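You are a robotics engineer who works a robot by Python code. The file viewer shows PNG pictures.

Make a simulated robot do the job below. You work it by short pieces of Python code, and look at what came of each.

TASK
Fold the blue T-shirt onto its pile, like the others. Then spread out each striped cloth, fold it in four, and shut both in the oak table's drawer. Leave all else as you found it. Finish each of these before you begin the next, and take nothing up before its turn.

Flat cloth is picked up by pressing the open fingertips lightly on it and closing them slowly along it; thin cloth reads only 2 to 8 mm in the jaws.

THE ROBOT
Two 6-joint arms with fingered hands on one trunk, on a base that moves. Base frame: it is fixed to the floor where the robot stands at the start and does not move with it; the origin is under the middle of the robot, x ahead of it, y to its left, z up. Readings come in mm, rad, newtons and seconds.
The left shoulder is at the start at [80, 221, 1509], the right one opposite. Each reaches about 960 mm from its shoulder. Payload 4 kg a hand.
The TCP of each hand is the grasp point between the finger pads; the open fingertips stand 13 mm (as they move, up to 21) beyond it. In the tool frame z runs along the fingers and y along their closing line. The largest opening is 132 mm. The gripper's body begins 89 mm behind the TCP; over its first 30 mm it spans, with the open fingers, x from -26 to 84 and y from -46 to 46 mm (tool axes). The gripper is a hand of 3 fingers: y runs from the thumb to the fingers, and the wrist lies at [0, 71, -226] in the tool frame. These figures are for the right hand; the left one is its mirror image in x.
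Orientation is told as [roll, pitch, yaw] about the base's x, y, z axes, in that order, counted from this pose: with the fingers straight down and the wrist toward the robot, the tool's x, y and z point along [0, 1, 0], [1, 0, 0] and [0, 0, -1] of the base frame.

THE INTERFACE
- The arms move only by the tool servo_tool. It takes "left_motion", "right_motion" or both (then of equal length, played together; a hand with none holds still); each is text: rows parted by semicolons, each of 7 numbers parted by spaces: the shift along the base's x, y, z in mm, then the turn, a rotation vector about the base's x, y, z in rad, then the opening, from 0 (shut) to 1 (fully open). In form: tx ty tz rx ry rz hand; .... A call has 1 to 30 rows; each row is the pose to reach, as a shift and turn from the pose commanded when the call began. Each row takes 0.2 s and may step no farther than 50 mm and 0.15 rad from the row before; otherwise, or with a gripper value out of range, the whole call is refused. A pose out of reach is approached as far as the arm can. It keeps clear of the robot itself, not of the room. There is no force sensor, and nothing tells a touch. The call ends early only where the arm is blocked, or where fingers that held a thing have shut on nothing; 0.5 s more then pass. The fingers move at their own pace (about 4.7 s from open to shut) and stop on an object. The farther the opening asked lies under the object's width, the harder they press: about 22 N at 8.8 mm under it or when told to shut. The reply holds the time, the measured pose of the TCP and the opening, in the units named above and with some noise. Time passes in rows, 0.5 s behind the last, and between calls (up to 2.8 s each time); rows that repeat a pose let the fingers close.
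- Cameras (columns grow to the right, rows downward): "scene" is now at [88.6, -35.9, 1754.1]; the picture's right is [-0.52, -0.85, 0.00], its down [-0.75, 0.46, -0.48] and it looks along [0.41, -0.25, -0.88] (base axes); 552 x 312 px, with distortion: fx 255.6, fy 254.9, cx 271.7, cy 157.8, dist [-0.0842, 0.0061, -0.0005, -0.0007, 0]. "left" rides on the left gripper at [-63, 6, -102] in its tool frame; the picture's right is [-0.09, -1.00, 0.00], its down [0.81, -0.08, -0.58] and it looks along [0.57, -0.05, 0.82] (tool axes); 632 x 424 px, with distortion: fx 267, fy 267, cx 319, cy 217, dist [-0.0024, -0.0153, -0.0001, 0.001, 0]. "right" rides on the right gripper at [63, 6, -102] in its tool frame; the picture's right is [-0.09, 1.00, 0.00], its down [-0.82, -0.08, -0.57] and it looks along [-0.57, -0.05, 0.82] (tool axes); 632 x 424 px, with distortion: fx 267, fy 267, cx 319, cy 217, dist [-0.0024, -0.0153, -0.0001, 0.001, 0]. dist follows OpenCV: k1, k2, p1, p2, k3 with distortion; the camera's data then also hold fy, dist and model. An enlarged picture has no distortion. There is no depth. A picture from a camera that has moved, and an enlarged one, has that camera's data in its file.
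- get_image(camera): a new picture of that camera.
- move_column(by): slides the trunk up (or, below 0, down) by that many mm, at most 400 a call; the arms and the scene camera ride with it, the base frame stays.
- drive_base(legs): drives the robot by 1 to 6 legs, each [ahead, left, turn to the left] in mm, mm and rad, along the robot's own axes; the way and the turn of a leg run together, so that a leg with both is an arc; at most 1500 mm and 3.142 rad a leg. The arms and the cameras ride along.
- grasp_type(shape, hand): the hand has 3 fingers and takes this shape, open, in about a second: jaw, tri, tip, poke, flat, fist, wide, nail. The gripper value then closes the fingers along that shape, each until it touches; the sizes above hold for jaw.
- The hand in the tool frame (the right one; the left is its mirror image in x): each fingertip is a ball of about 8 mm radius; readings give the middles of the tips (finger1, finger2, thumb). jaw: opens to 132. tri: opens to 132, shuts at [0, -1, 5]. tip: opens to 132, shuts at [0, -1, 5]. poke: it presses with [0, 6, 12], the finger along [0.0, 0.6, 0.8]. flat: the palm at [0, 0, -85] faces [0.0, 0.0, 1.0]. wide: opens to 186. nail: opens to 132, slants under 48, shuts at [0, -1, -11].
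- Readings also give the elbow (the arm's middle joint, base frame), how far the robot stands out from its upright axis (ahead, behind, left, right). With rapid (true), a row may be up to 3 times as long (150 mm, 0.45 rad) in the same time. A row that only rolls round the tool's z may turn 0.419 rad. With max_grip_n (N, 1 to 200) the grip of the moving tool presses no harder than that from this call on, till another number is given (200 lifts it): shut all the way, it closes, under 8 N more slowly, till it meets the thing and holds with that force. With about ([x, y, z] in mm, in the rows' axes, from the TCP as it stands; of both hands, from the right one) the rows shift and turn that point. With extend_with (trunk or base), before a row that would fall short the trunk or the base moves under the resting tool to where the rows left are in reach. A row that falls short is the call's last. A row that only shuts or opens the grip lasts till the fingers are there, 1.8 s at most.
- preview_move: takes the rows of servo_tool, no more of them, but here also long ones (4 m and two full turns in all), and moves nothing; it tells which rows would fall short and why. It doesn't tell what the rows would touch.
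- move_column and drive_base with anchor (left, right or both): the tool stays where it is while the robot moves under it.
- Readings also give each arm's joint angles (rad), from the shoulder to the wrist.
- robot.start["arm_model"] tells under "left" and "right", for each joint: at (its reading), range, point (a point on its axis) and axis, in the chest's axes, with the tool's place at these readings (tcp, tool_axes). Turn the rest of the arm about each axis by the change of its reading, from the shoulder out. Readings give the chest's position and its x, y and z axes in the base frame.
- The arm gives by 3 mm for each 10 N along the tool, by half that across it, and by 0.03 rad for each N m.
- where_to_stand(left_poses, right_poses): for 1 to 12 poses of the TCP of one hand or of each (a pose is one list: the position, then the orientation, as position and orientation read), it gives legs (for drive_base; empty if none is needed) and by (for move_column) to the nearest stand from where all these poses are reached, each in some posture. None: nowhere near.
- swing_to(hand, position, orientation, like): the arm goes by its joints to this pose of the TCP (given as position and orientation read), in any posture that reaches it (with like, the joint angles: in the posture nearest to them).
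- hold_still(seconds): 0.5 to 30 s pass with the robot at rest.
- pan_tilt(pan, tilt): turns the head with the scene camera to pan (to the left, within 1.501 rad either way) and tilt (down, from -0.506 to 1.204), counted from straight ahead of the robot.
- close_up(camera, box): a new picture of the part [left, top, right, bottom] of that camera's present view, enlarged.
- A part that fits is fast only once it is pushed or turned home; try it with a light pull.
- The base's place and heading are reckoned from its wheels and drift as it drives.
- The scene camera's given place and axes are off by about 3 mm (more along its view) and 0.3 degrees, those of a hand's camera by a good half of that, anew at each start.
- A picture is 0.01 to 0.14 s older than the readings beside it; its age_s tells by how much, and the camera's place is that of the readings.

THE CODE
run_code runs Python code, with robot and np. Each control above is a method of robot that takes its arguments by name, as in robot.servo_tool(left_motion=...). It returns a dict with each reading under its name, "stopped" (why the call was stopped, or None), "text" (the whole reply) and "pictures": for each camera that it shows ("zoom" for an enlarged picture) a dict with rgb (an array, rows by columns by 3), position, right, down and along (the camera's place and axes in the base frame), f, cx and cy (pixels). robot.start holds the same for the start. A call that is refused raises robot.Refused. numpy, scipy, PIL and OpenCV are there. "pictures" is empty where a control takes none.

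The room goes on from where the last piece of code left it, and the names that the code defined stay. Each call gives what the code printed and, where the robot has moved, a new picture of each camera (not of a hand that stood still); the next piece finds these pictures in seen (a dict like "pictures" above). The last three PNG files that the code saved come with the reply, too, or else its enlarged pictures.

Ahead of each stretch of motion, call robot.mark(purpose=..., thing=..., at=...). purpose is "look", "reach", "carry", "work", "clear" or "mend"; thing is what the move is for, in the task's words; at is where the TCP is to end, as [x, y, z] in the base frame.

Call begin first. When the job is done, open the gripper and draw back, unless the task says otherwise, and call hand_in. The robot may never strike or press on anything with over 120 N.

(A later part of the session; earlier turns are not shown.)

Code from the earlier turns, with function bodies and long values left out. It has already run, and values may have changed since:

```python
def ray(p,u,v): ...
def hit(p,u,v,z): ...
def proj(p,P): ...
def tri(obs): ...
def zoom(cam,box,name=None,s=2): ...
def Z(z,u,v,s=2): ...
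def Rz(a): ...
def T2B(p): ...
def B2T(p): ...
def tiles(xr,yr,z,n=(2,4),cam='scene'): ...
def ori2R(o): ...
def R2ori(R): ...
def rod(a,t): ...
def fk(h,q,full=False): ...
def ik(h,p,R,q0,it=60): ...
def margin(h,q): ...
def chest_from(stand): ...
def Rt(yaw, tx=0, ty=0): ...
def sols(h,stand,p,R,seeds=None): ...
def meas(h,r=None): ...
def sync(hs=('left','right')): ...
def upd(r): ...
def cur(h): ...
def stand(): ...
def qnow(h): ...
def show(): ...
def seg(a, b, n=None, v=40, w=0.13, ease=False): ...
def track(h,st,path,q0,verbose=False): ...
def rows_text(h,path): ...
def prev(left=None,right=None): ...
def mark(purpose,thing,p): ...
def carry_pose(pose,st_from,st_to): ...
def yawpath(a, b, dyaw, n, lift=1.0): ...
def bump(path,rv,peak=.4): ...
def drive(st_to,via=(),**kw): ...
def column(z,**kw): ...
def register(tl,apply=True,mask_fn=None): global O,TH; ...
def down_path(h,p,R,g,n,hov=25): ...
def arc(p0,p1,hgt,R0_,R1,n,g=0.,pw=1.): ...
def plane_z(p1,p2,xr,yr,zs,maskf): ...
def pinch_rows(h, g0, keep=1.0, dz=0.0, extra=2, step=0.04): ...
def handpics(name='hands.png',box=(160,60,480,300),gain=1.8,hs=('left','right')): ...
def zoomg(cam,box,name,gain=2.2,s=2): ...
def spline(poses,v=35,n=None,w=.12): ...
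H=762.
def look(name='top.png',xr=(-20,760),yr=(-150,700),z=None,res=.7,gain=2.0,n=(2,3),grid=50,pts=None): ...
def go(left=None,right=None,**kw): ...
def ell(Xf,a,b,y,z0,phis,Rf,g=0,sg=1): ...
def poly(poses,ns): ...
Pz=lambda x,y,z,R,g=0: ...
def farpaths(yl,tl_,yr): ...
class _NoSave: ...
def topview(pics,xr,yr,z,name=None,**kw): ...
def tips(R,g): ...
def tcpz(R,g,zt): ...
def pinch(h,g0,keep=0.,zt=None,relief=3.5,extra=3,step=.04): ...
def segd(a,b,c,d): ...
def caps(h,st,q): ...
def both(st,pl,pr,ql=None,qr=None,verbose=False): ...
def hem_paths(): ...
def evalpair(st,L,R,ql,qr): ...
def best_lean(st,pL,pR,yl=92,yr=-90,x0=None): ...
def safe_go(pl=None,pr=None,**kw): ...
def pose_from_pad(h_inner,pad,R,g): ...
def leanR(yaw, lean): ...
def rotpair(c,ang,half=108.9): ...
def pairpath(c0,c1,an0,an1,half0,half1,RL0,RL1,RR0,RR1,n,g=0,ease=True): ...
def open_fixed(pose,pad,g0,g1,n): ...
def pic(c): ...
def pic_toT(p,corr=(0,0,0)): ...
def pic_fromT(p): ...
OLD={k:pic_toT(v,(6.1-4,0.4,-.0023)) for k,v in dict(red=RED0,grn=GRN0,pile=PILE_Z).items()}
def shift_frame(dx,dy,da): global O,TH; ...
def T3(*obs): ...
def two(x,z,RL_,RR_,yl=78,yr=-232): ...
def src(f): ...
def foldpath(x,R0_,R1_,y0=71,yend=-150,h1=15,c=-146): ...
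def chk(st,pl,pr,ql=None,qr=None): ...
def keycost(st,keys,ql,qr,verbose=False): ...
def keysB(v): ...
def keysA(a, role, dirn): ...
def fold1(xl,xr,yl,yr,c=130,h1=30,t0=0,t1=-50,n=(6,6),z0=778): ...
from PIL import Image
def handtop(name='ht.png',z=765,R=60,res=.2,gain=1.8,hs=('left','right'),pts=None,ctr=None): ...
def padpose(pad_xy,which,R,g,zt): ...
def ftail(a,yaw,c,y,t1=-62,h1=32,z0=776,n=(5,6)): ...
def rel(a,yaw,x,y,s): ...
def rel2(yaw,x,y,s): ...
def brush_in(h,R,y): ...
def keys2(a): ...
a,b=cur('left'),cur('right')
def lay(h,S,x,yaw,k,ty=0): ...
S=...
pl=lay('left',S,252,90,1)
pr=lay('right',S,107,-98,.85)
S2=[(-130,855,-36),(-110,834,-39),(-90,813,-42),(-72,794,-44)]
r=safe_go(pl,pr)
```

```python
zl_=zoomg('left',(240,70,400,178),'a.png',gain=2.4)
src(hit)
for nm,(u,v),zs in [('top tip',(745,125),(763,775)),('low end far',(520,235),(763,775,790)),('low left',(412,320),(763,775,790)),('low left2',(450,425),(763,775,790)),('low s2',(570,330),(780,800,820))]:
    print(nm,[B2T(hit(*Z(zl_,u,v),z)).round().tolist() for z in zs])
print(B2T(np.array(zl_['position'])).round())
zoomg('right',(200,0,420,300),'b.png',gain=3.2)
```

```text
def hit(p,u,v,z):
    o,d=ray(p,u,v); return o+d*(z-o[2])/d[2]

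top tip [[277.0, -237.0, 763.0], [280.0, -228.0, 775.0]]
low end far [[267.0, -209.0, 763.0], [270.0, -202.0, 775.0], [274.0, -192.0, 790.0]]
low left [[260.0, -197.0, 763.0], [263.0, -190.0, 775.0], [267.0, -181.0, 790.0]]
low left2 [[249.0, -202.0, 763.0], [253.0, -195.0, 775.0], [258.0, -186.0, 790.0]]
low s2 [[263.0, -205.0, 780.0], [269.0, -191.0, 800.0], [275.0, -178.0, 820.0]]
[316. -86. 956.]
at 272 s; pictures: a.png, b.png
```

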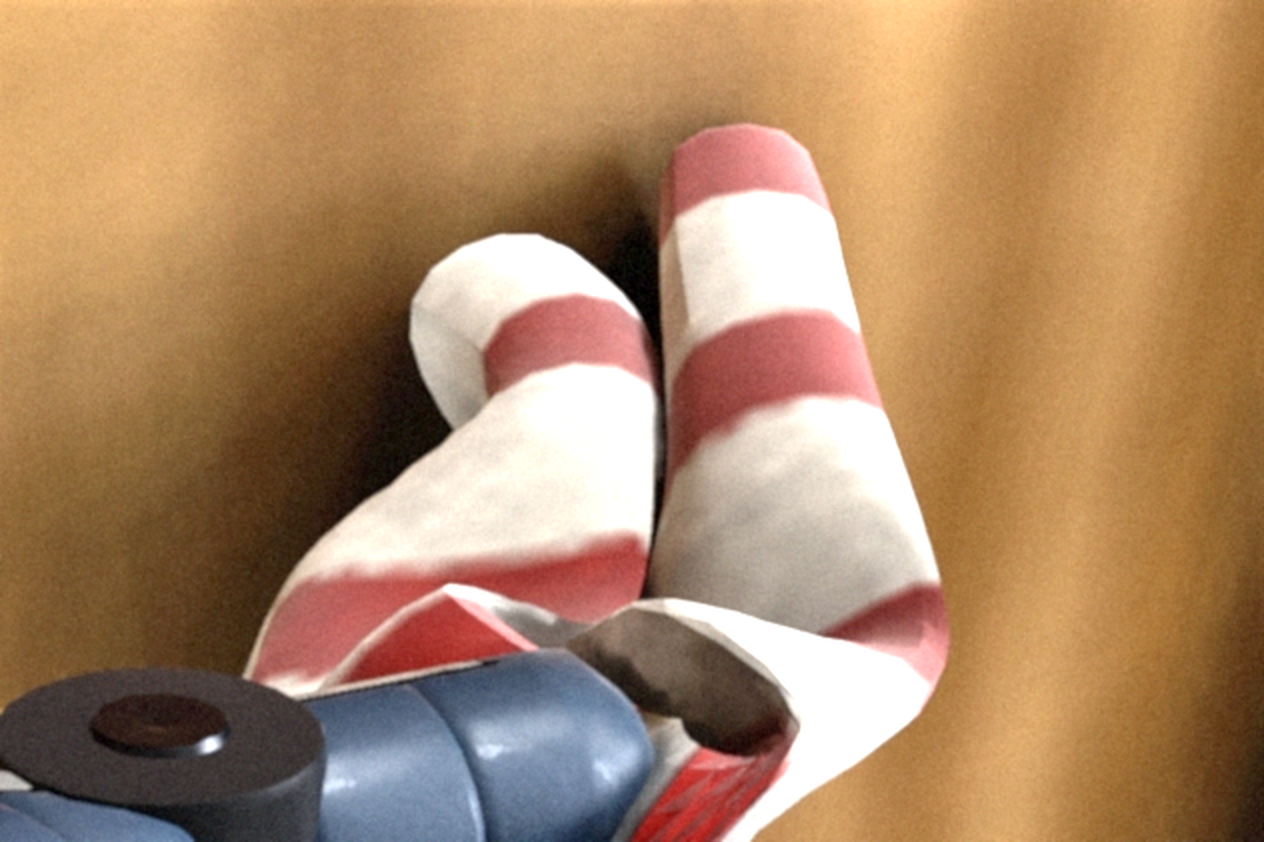

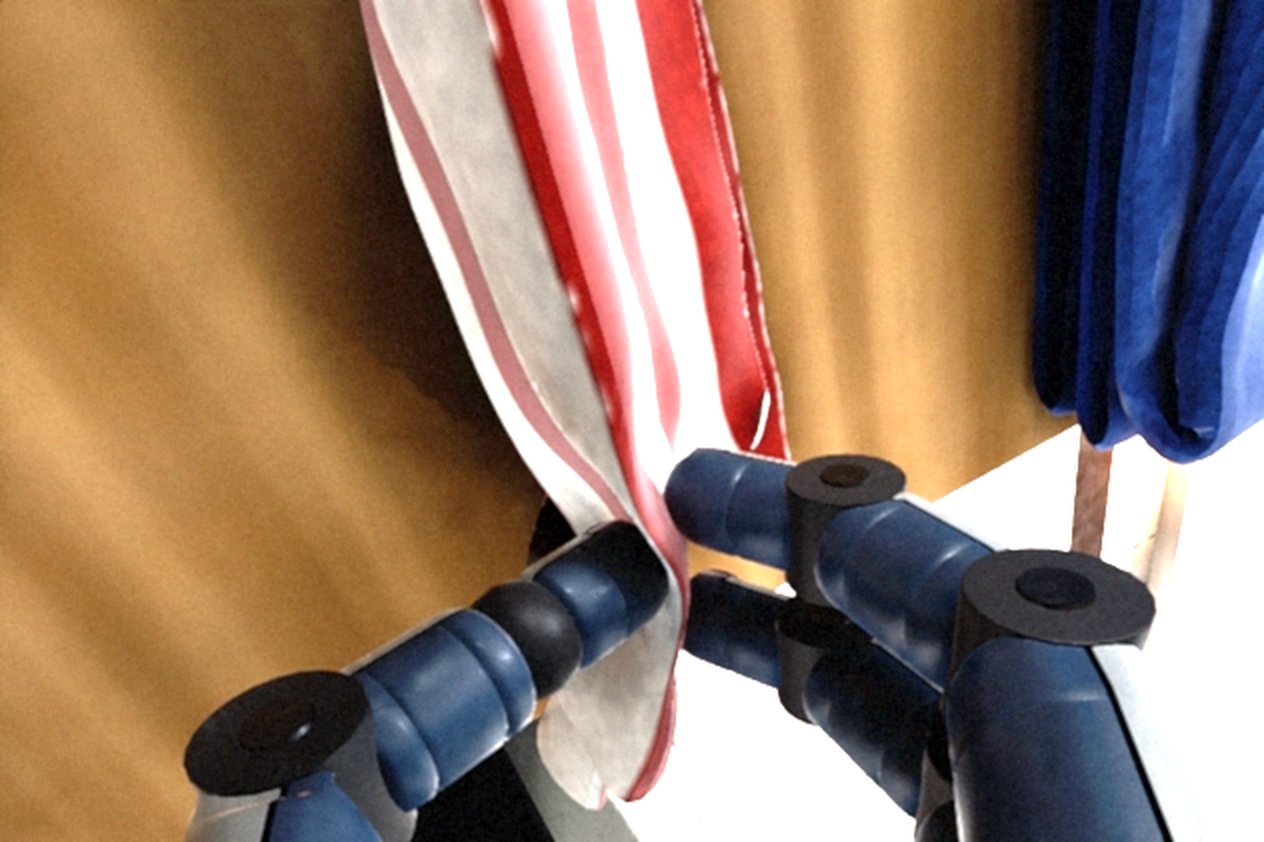

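```python
mark('mend','red striped cloth',(252,-88,912))
S=[(-138,886,-32),(-124,898,-29),(-108,907,-26),(-90,912,-24)]
pl=lay('left',S,252,90,1); pr=lay('right',S,107,-98,.85)
both(stand(),pl,pr,qnow('left'),qnow('right'))
r=safe_go(pl,pr); 
if r: print(r['stopped']); show()
zoomg('left',(220,60,420,194),'a.png',gain=2.4)
zs_=zoomg('scene',(210,120,340,240),'c.png',gain=1.8)
```

```text
left err 0.0 margin [1.57 1.25 1.   1.6  0.6  1.24] |q6|min 1.28 dq 0.08 elbow z 1094 elbow |y| behind None
   right err 0.0 margin [1.2  0.96 0.55 2.66 0.43 0.6 ] |q6|min 1.57 dq 0.03 elbow z 1087 elbow |y| behind None
   clear 13 at 3 of 4
None
left meas [252.6 -89.8 912.7] cmd [252. -90. 912.] z [-0.   -0.41 -0.91] yaw 90 w 7.0 q [-0.24  0.1   1.58  1.09 -1.41  1.77] tips [[-12.7, 8.0, 4.0], [12.1, 7.9, 3.1], [-0.3, -6.4, 2.2]]
right meas [107.6 -89.6 913.1] cmd [107. -90. 912.] z [ 0.   -0.35 -0.94] yaw -99 w 9.2 q [-0.68 -0.15  2.02  0.2  -1.57  2.41] tips [[12.1, 8.6, 4.7], [-12.4, 7.9, 3.1], [-0.1, -7.0, 0.9]]
stand [-231.37  -57.91    0.   1463.  ] t 273.1
at 274 s; pictures: scene, right, left, a.png, c.png
```

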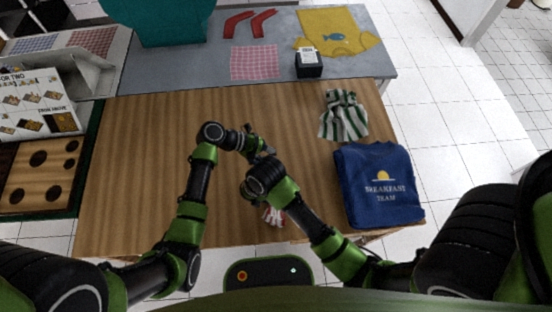

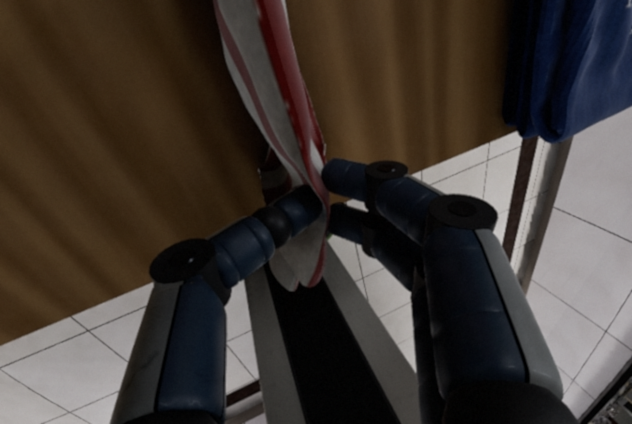

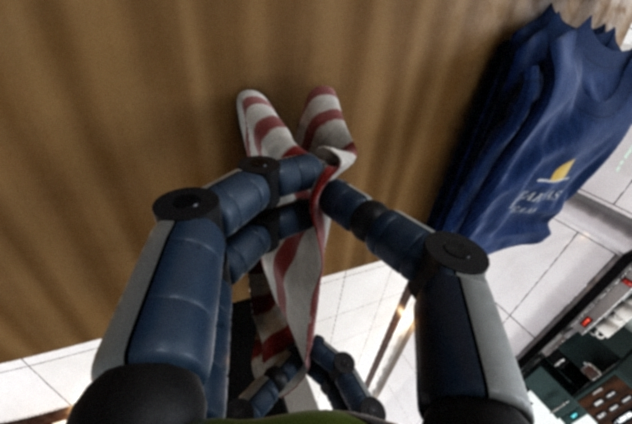

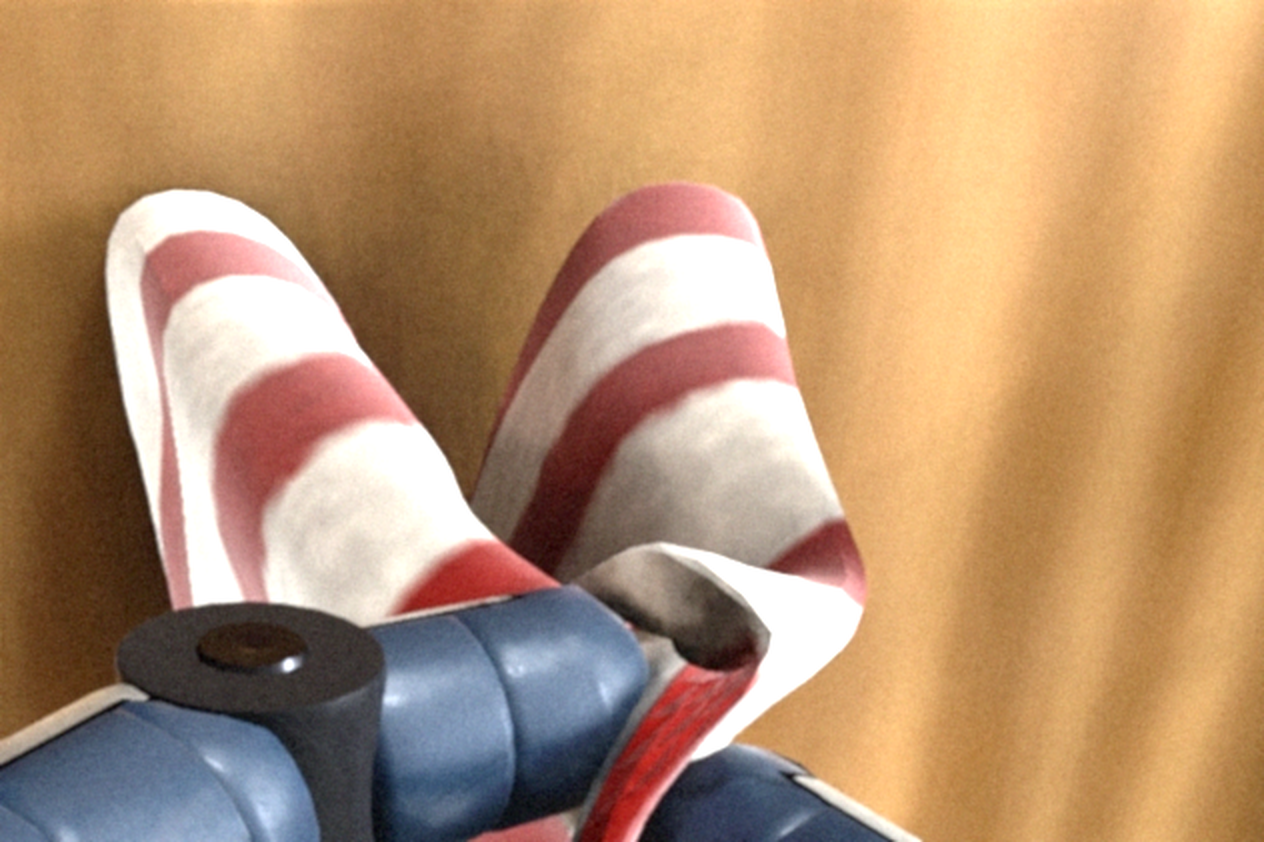

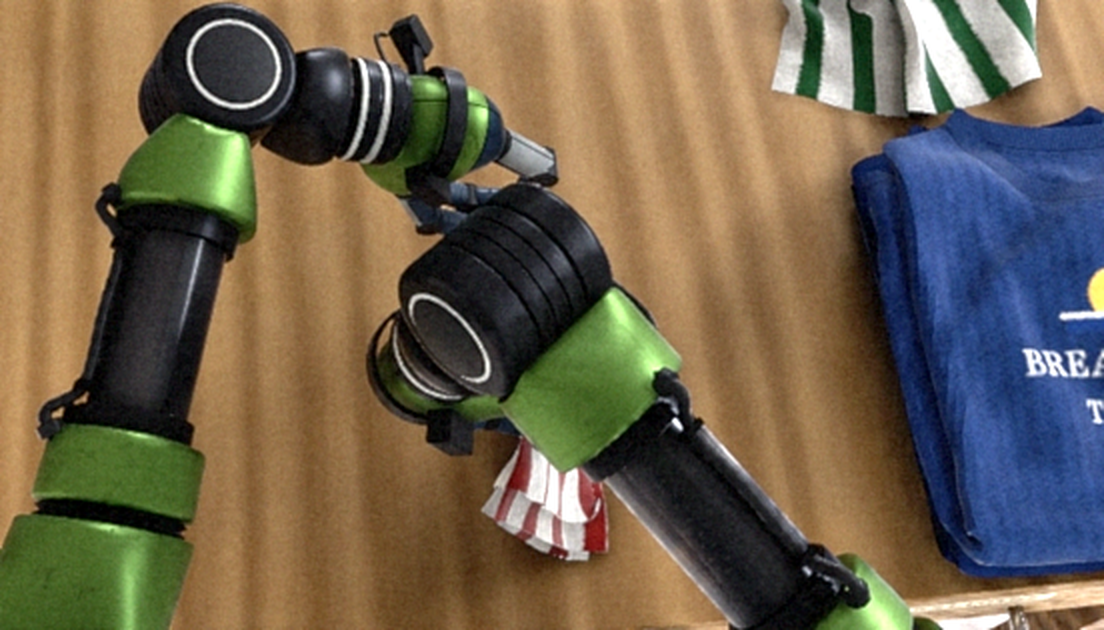

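```python
zl_=zoomg('left',(220,60,420,194),'a.png',gain=2.4)
p=cur('left')[0]
for nm,(u,v) in [('low tip',(180,200)),('low s1/2',(220,255)),('top tip',(690,185))]:
    for z in (762,770,780,790):
        q=B2T(hit(*Z(zl_,u,v),z)); print(nm,q.round(),round(np.linalg.norm(q-p)))
import os; os.remove('a.png')
zoomg('right',(220,100,380,300),'b.png',gain=3.6)
```

```text
low tip [267. -91. 762.] 151
low tip [269. -89. 770.] 143
low tip [271. -87. 780.] 133
low tip [273. -85. 790.] 124
low s1/2 [261. -96. 762.] 150
low s1/2 [262. -94. 770.] 142
low s1/2 [265. -92. 780.] 133
low s1/2 [267. -90. 790.] 123
top tip [ 271. -166.  762.] 169
top tip [ 272. -162.  770.] 160
top tip [ 274. -157.  780.] 150
top tip [ 276. -152.  790.] 139
at 274 s; pictures: b.png
```

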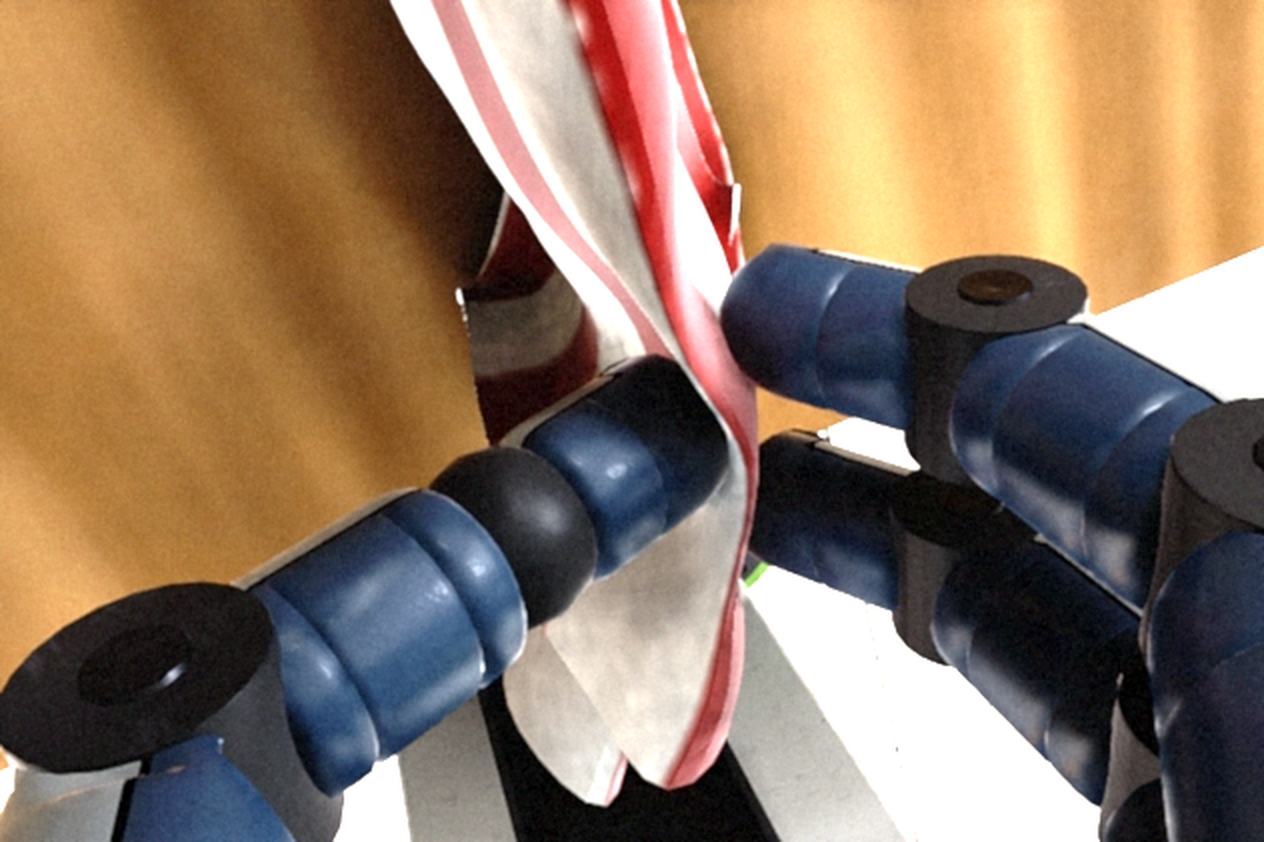

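```python
mark('work','red striped cloth',(252,60,792))
S=[(-80,905,-24),(-64,901,-24),(-46,897,-25),(-28,890,-27),(-12,878,-30)]
pl=lay('left',S,252,90,1); pr=lay('right',S,107,-98,.85)
both(stand(),pl,pr,qnow('left'),qnow('right'))
r=safe_go(pl,pr); 
if r: print(r['stopped']); show()
zoomg('left',(220,60,420,194),'a.png',gain=2.4)
zs_=zoomg('scene',(200,120,330,240),'c.png',gain=1.8)
```

```text
left err 0.0 margin [1.65 1.22 1.01 1.64 0.46 1.26] |q6|min 1.41 dq 0.08 elbow z 1092 elbow |y| behind None
   right err 0.0 margin [1.   1.01 0.59 2.66 0.46 0.43] |q6|min 1.5 dq 0.09 elbow z 1087 elbow |y| behind None
   clear 13 at 0 of 5
None
left meas [252.7 -12.  879. ] cmd [252. -12. 878.] z [-0.   -0.5  -0.87] yaw 90 w 7.0 q [-0.01  0.08  1.45  1.22 -1.55  1.54] tips [[-12.7, 8.0, 4.0], [12.1, 7.9, 3.1], [-0.3, -6.4, 2.2]]
right meas [107.7 -12.4 878.4] cmd [107. -12. 878.] z [-0.   -0.43 -0.9 ] yaw -99 w 9.2 q [-0.87  0.02  1.73  0.09 -1.5   2.57] tips [[12.1, 8.6, 4.7], [-12.4, 7.9, 3.1], [-0.1, -7.0, 0.9]]
stand [-231.38  -57.59    0.   1463.  ] t 276.4
at 276 s; pictures: scene, right, left, a.png, c.png
```

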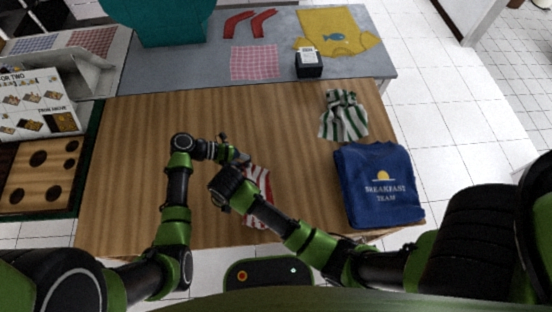

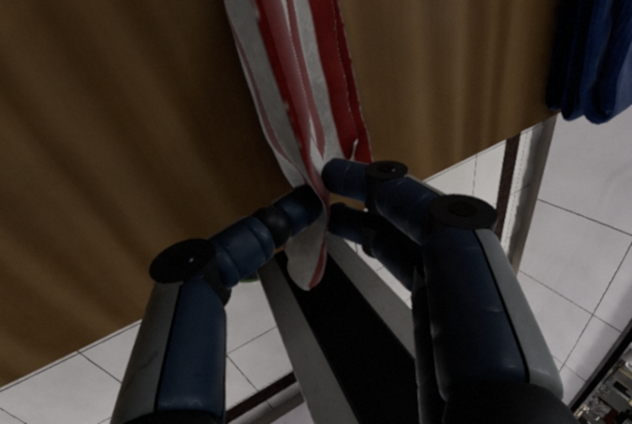

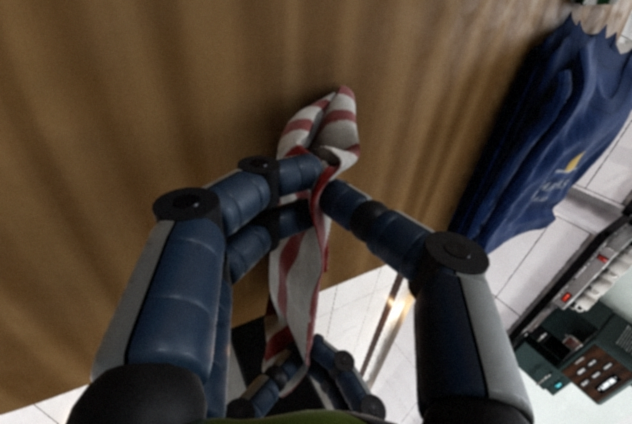

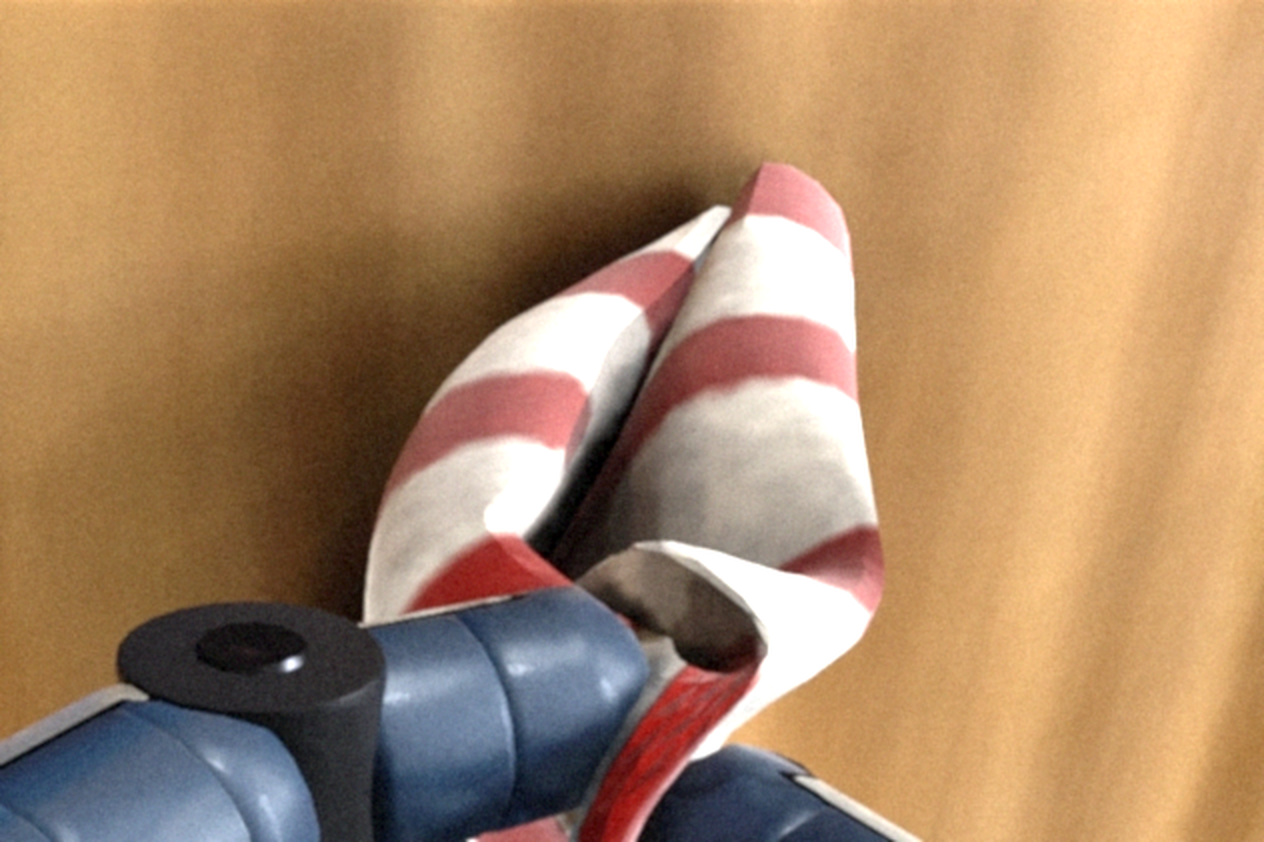

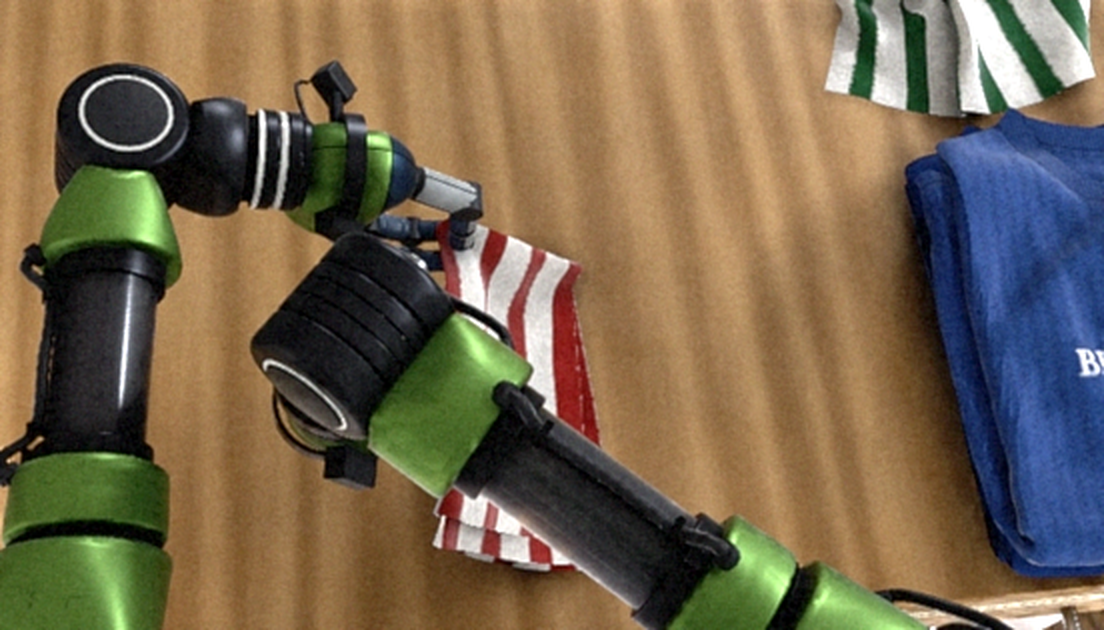

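```python
S=[(4,860,-32),(20,840,-34),(36,820,-36),(48,804,-38),(55,794,-39)]
pl=lay('left',S,252,90,1); pr=lay('right',S,107,-98,.85)
ol=open_fixed(pl[-1],'fingers',0,.2,4); or_=open_fixed(pr[-1],'thumb',0,.2,4)
def away(p,yaw,k):
    q=p[0]; return [Pz(q[0],q[1]+12,q[2]+1,Rt(yaw,-38*k,0),.22),Pz(q[0],q[1]+30,q[2]+4,Rt(yaw,-35*k,0),.24),Pz(q[0],q[1]+48,q[2]+16,Rt(yaw,-29*k,0),.24),Pz(q[0],q[1]+55,q[2]+45,Rt(yaw,-22*k,0),.24)]
al=away(ol[-1],90,1); ar=away(or_[-1],-98,.85)
both(stand(),pl+ol+al,pr+or_+ar,qnow('left'),qnow('right'))
print(robot.preview_move(left_motion=rows_text('left',pl+ol+al),right_motion=rows_text('right',pr+or_+ar))['text'][:300])
r=safe_go(pl,pr); 
if r: print(r['stopped']); show()
handpics(box=(100,30,540,380))
```

```text
left err 0.0 margin [1.63 1.24 0.85 1.54 0.29 1.56] |q6|min 1.58 dq 0.21 elbow z 1093 elbow |y| behind None
   right err 0.0 margin [0.85 1.22 0.95 2.73 0.55 0.3 ] |q6|min 1.24 dq 0.16 elbow z 1092 elbow |y| behind None
   clear -8 at 4 of 13
every row is in reach
left fingertips at the last pose, as now bent (base frame): [[965.0, -35.0, 841.0], [943.0, -26.0, 842.0], [950.0, -43.0, 849.0]]
right fingertips at the last pose, as now bent (base frame): [[820.0, 2.0, 847.0], [800.0, 15.0, 846.0], [818.0, 22.0, 844.0]]
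None
left meas [253.2  55.2 794.3] cmd [252.  55. 794.] z [-0.01 -0.63 -0.78] yaw 90 w 7.0 q [ 0.21  0.24  0.89  1.31 -1.68  1.1 ] tips [[-12.7, 8.0, 4.0], [12.1, 7.9, 3.1], [-0.3, -6.4, 2.2]]
right meas [108.   55.6 794.7] cmd [107.  55. 794.] z [ 0.   -0.55 -0.84] yaw -100 w 9.2 q [-1.01  0.27  1.15 -0.02 -1.27  2.7 ] tips [[12.1, 8.6, 4.7], [-13.0, 7.8, 4.8], [-0.1, -7.0, 0.9]]
stand [-230.53  -56.19    0.   1463.  ] t 277.8
at 278 s; pictures: scene, right, left, hands.png
```

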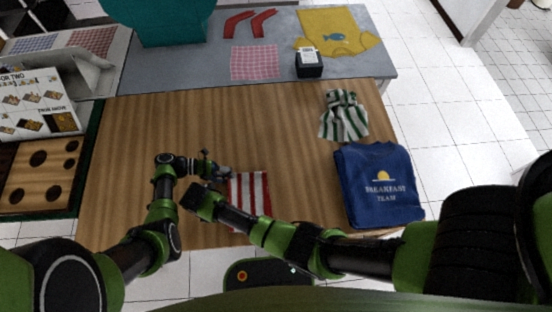

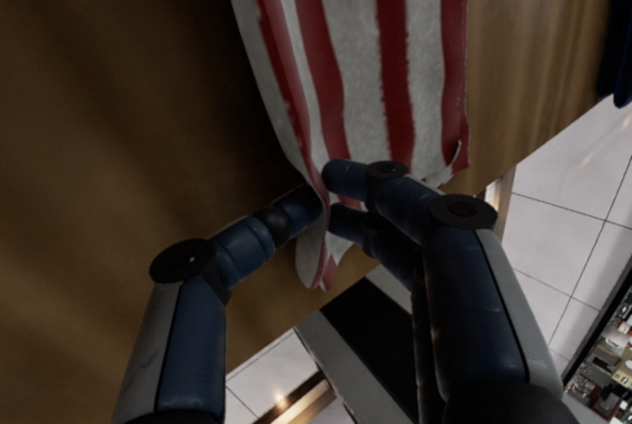

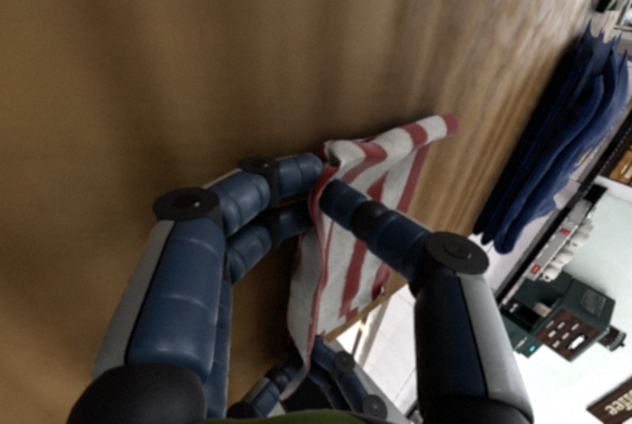

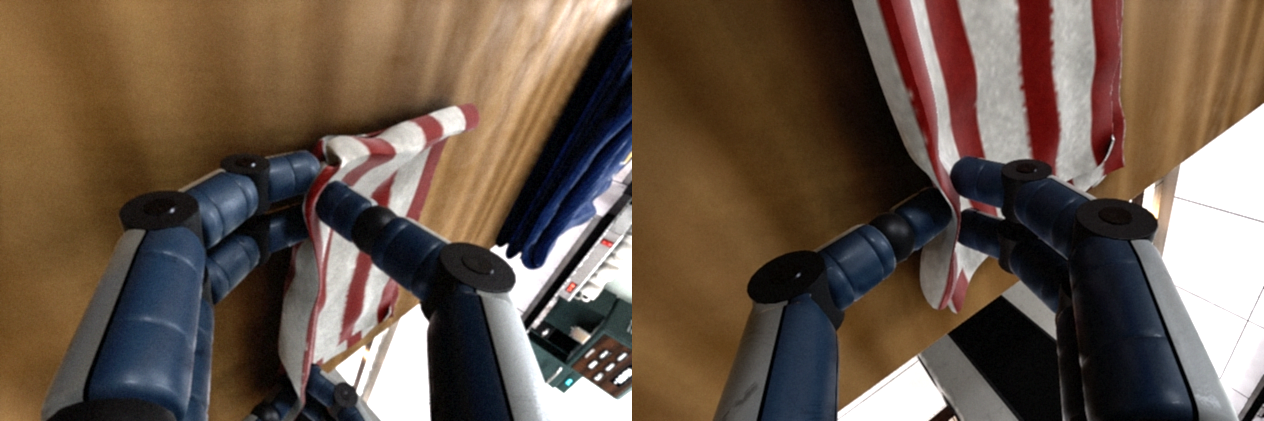

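```python
al=[(p+np.array([d,0,0]),R,g) for (p,R,g),d in zip(al,(0,4,14,28))]
al+= [Pz(295,125,885,Rt(90,-12,0),.24),Pz(300,125,925,Rt(90,-4,0),.24)]
ar+= [Pz(104,80,890,Rt(-97,-10,0),.24),Pz(100,45,925,Rt(-95,-4,0),.24)]
both(stand(),ol+al,or_+ar,qnow('left'),qnow('right'))
mark('clear','red striped cloth',al[-1][0])
r=safe_go(ol+al,or_+ar); 
if r: print(r['stopped']); show()
look(xr=(0,400),yr=(-250,230),res=.5); handpics(box=(60,0,580,424))
```

```text
left err 0.0 margin [1.64 1.33 0.87 1.54 0.2  1.34] |q6|min 1.66 dq 0.16 elbow z 1101 elbow |y| behind None
   right err 0.0 margin [0.85 1.12 0.65 2.49 0.64 0.3 ] |q6|min 1.24 dq 0.27 elbow z 1087 elbow |y| behind None
   clear -13 at 7 of 10
Traceback (most recent call last):
  File "code142", line 6, in <module>
    r=safe_go(ol+al,or_+ar);
  File "code53", line 14, in safe_go
    return go(pl,pr,**kw)
  File "code35", line 5, in go
    r=_go(left,right,**kw)
  File "code7", line 59, in go
    r=upd(robot.servo_tool(**{h+'_motion':rows_text(h,P[h][i:i+m]) for h in P},**kw))
          ~~~~~~~~~~~~~~~~^^^^^^^^^^^^^^^^^^^^^^^^^^^^^^^^^^^^^^^^^^^^^^^^^^^^^^^^^^
Refused: row 9 steps farther than a row can; nothing moved
at 278 s; pictures: scene
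```

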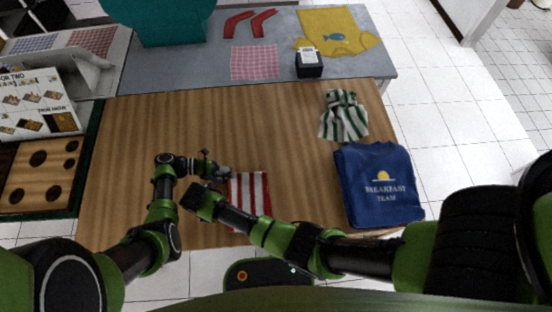

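```python
q=ol[-1][0]; al=[Pz(q[0]+dx,q[1]+dy,q[2]+dz,Rt(90,t,0),.23) for dx,dy,dz,t in [(0,12,1,-39),(3,32,4,-38),(10,54,14,-36),(20,70,40,-31),(30,78,72,-24),(36,80,104,-16),(40,80,128,-8)]]
q=or_[-1][0]; ar=[Pz(q[0]+dx,q[1]+dy,q[2]+dz,Rt(-98,t,0),.23) for dx,dy,dz,t in [(0,12,0,-30),(0,30,2,-24),(0,46,13,-17),(0,50,42,-10),(0,36,76,-5),(0,10,106,-2),(0,-20,128,0)]]
both(stand(),ol+al,or_+ar,qnow('left'),qnow('right'))
mark('clear','red striped cloth',al[-1][0])
r=safe_go(ol+al,or_+ar); 
if r: print(r['stopped']); show()
look(xr=(0,400),yr=(-250,230),res=.5); handpics(box=(60,0,580,424))
```

```text
left err 0.0 margin [1.59 1.34 0.87 1.54 0.18 1.34] |q6|min 1.66 dq 0.18 elbow z 1102 elbow |y| behind None
   right err 0.0 margin [0.87 1.05 0.58 2.43 0.68 0.31] |q6|min 1.16 dq 0.18 elbow z 1087 elbow |y| behind None
   clear -6 at 0 of 11
None
left meas [293.5 124.  931.1] cmd [292.  124.7 930.3] z [-0.01 -0.14 -0.99] yaw 90 w 29.6 q [ 0.13  0.2   1.61  0.87 -1.83  1.66] tips [[-11.8, 23.0, 6.4], [12.6, 23.8, 5.9], [0.4, -23.8, 4.4]]
right meas [105.9  23.3 930.4] cmd [105.2  24.1 929.1] z [-0.  0. -1.] yaw -98 w 30.0 q [-0.75 -0.1   1.98  0.43 -1.33  2.48] tips [[11.9, 22.6, 4.7], [-12.2, 23.2, 5.1], [0.4, -24.2, 3.7]]
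stand [-231.16  -57.62    0.01 1463.  ] t 280.6
at 281 s; pictures: scene, right, left, top.png, hands.png
```

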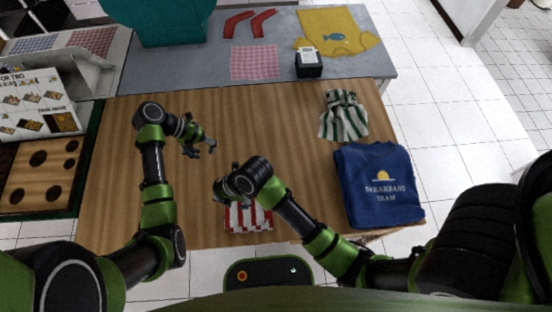

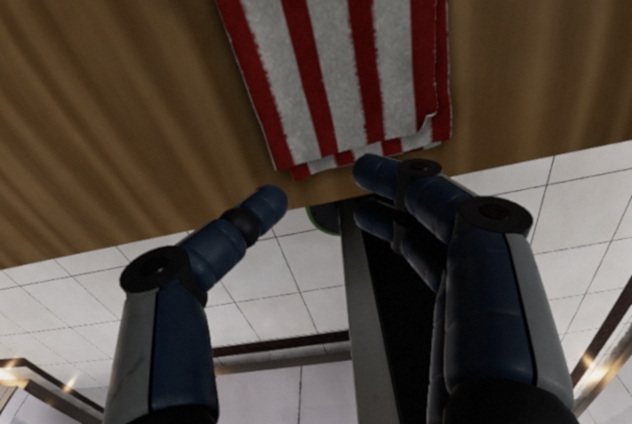

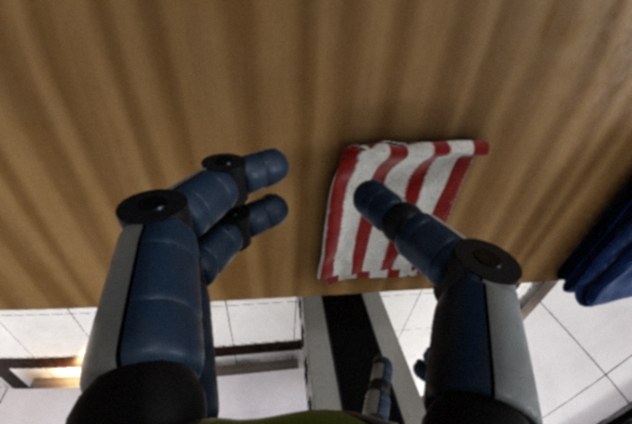

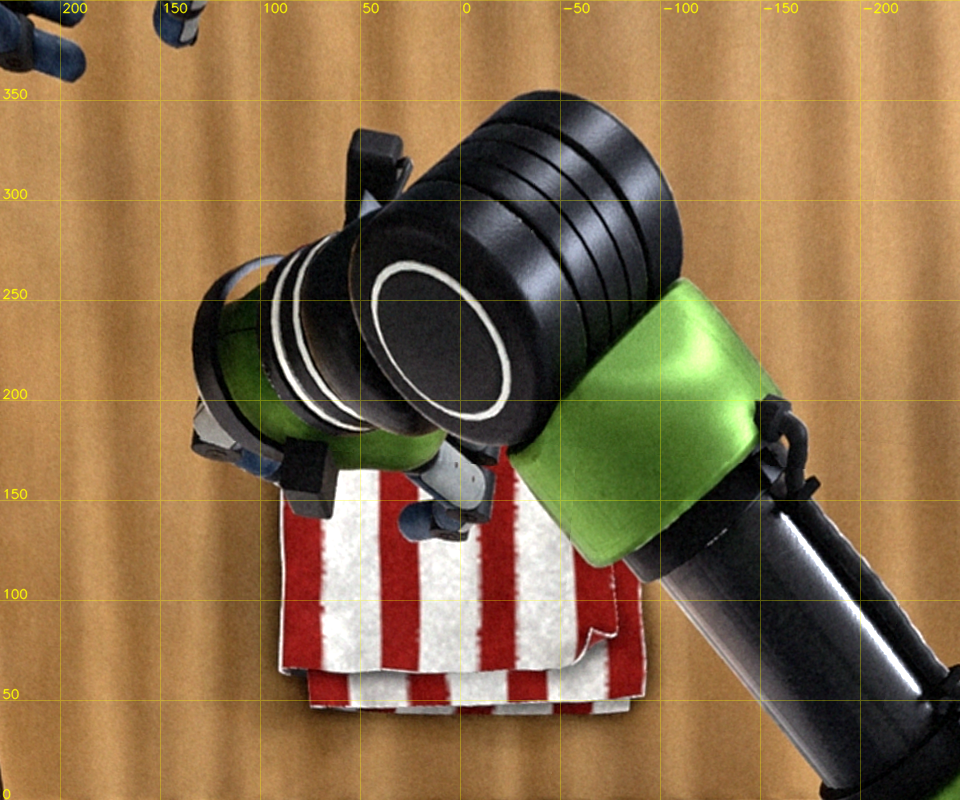

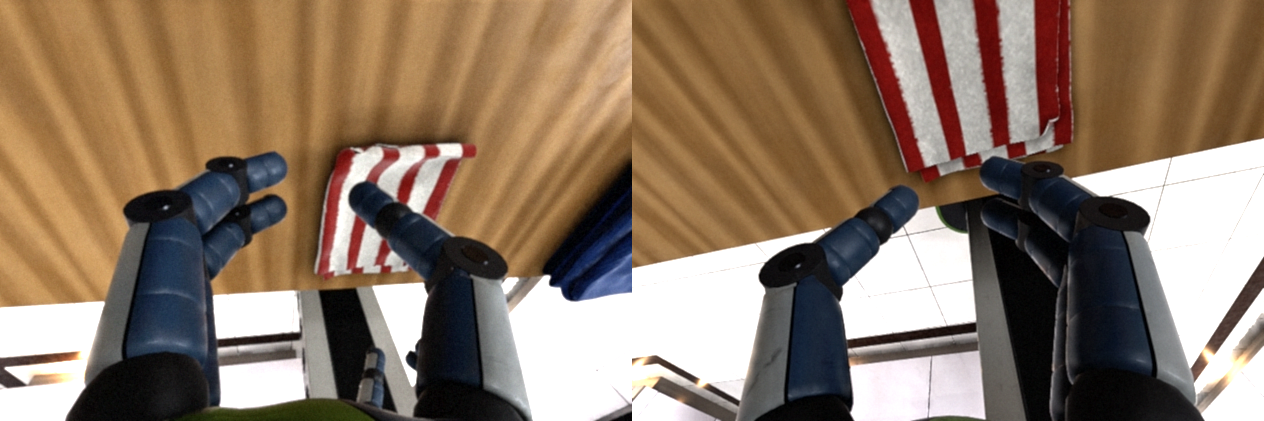

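```python
zg1=zoomg('scene',(298,82,394,146),'a.png',gain=1.7)
o=OLD['grn']; print(o.keys() if isinstance(o,dict) else type(o))
zo=pic_fromT(o)
im=np.clip((zo['rgb']/255.)*1.7,0,1); Image.fromarray((im*255).astype('uint8')).resize((zo['rgb'].shape[1]*2,zo['rgb'].shape[0]*2),Image.BICUBIC).save('b.png')
print(B2T(np.array(zo['position'])).round(), B2T(np.array(zg1['position'])).round())
zoomg('left',(200,90,520,300),'c.png',gain=2)
```

```text
dict_keys(['position', 'right', 'down', 'along', 'f', 'cx', 'cy', 'age_s', 'rgb'])
[-293. -730. 1821.] [-138.  -63. 1706.]
at 281 s; pictures: a.png, b.png, c.png
```

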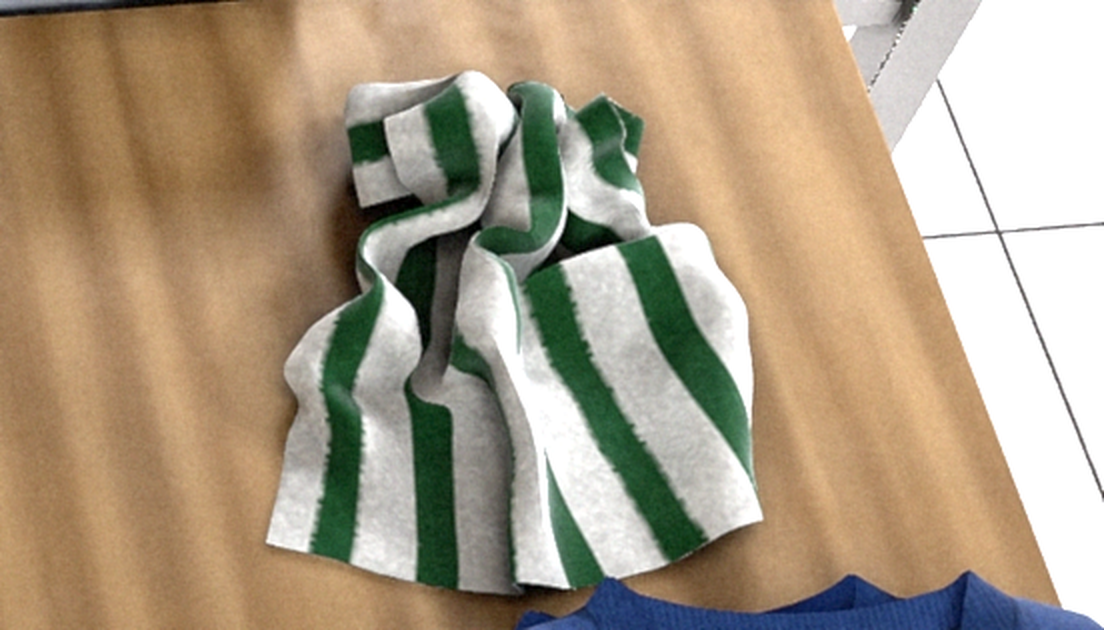

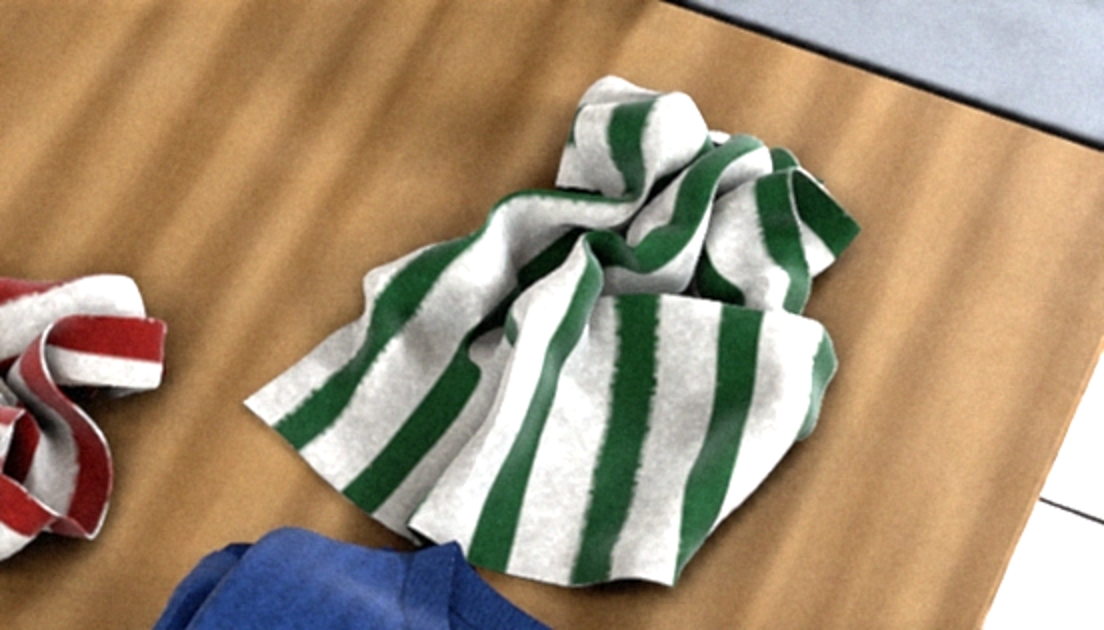

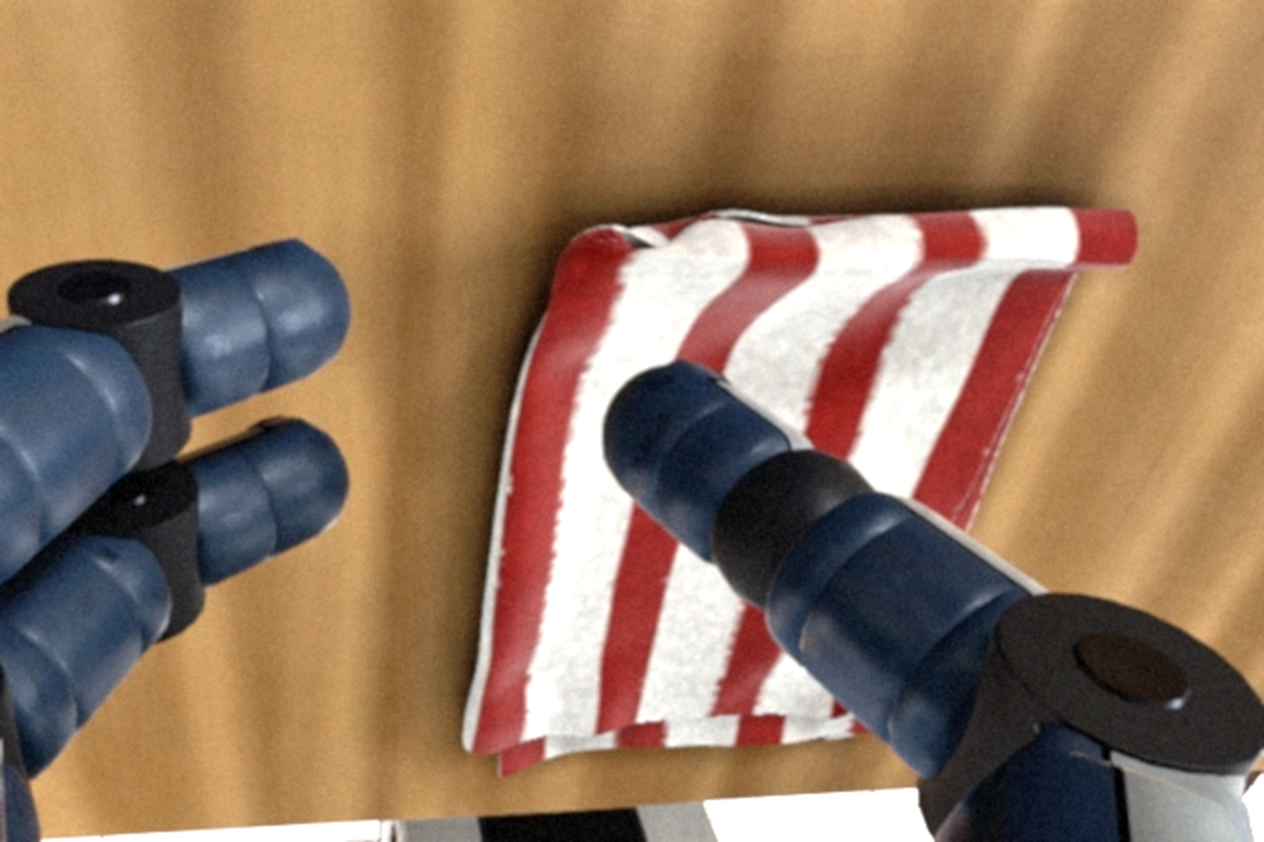

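```python
mark('reach','green striped cloth',(420,-345,776))
r=drive((-195,-305,0)); print(r['stopped']); show()
tl=tiles((-50,760),(-700,720),H,(3,4)); print(register(tl,False))
look(xr=(280,760),yr=(-670,-180),res=.45,gain=1.8)
```

```text
legs [[35.536, -247.476, -0.005]]
None
left meas [ 330.6 -122.4  930.3] cmd [ 330.6 -122.4  930.3] z [-0.   -0.14 -0.99] yaw 90 w 29.6 q [ 0.13  0.19  1.61  0.87 -1.83  1.66] tips [[-11.8, 23.0, 6.4], [12.6, 23.8, 5.9], [0.4, -23.8, 4.4]]
right meas [ 142.7 -221.4  930.2] cmd [ 142.7 -221.4  930.2] z [-0. -0. -1.] yaw -99 w 30.0 q [-0.75 -0.1   1.98  0.42 -1.33  2.48] tips [[11.9, 22.6, 4.7], [-12.2, 23.2, 5.1], [0.4, -24.2, 3.7]]
stand [-195.45 -298.     -0.   1463.  ] t 282.6
reg [5.8214, -1.0093, -0.0009] 159 75 55 med [np.float64(-0.0), np.float64(4.9), np.float64(-1.1)] 0.6
None
at 283 s; pictures: scene, right, left, top.png
```

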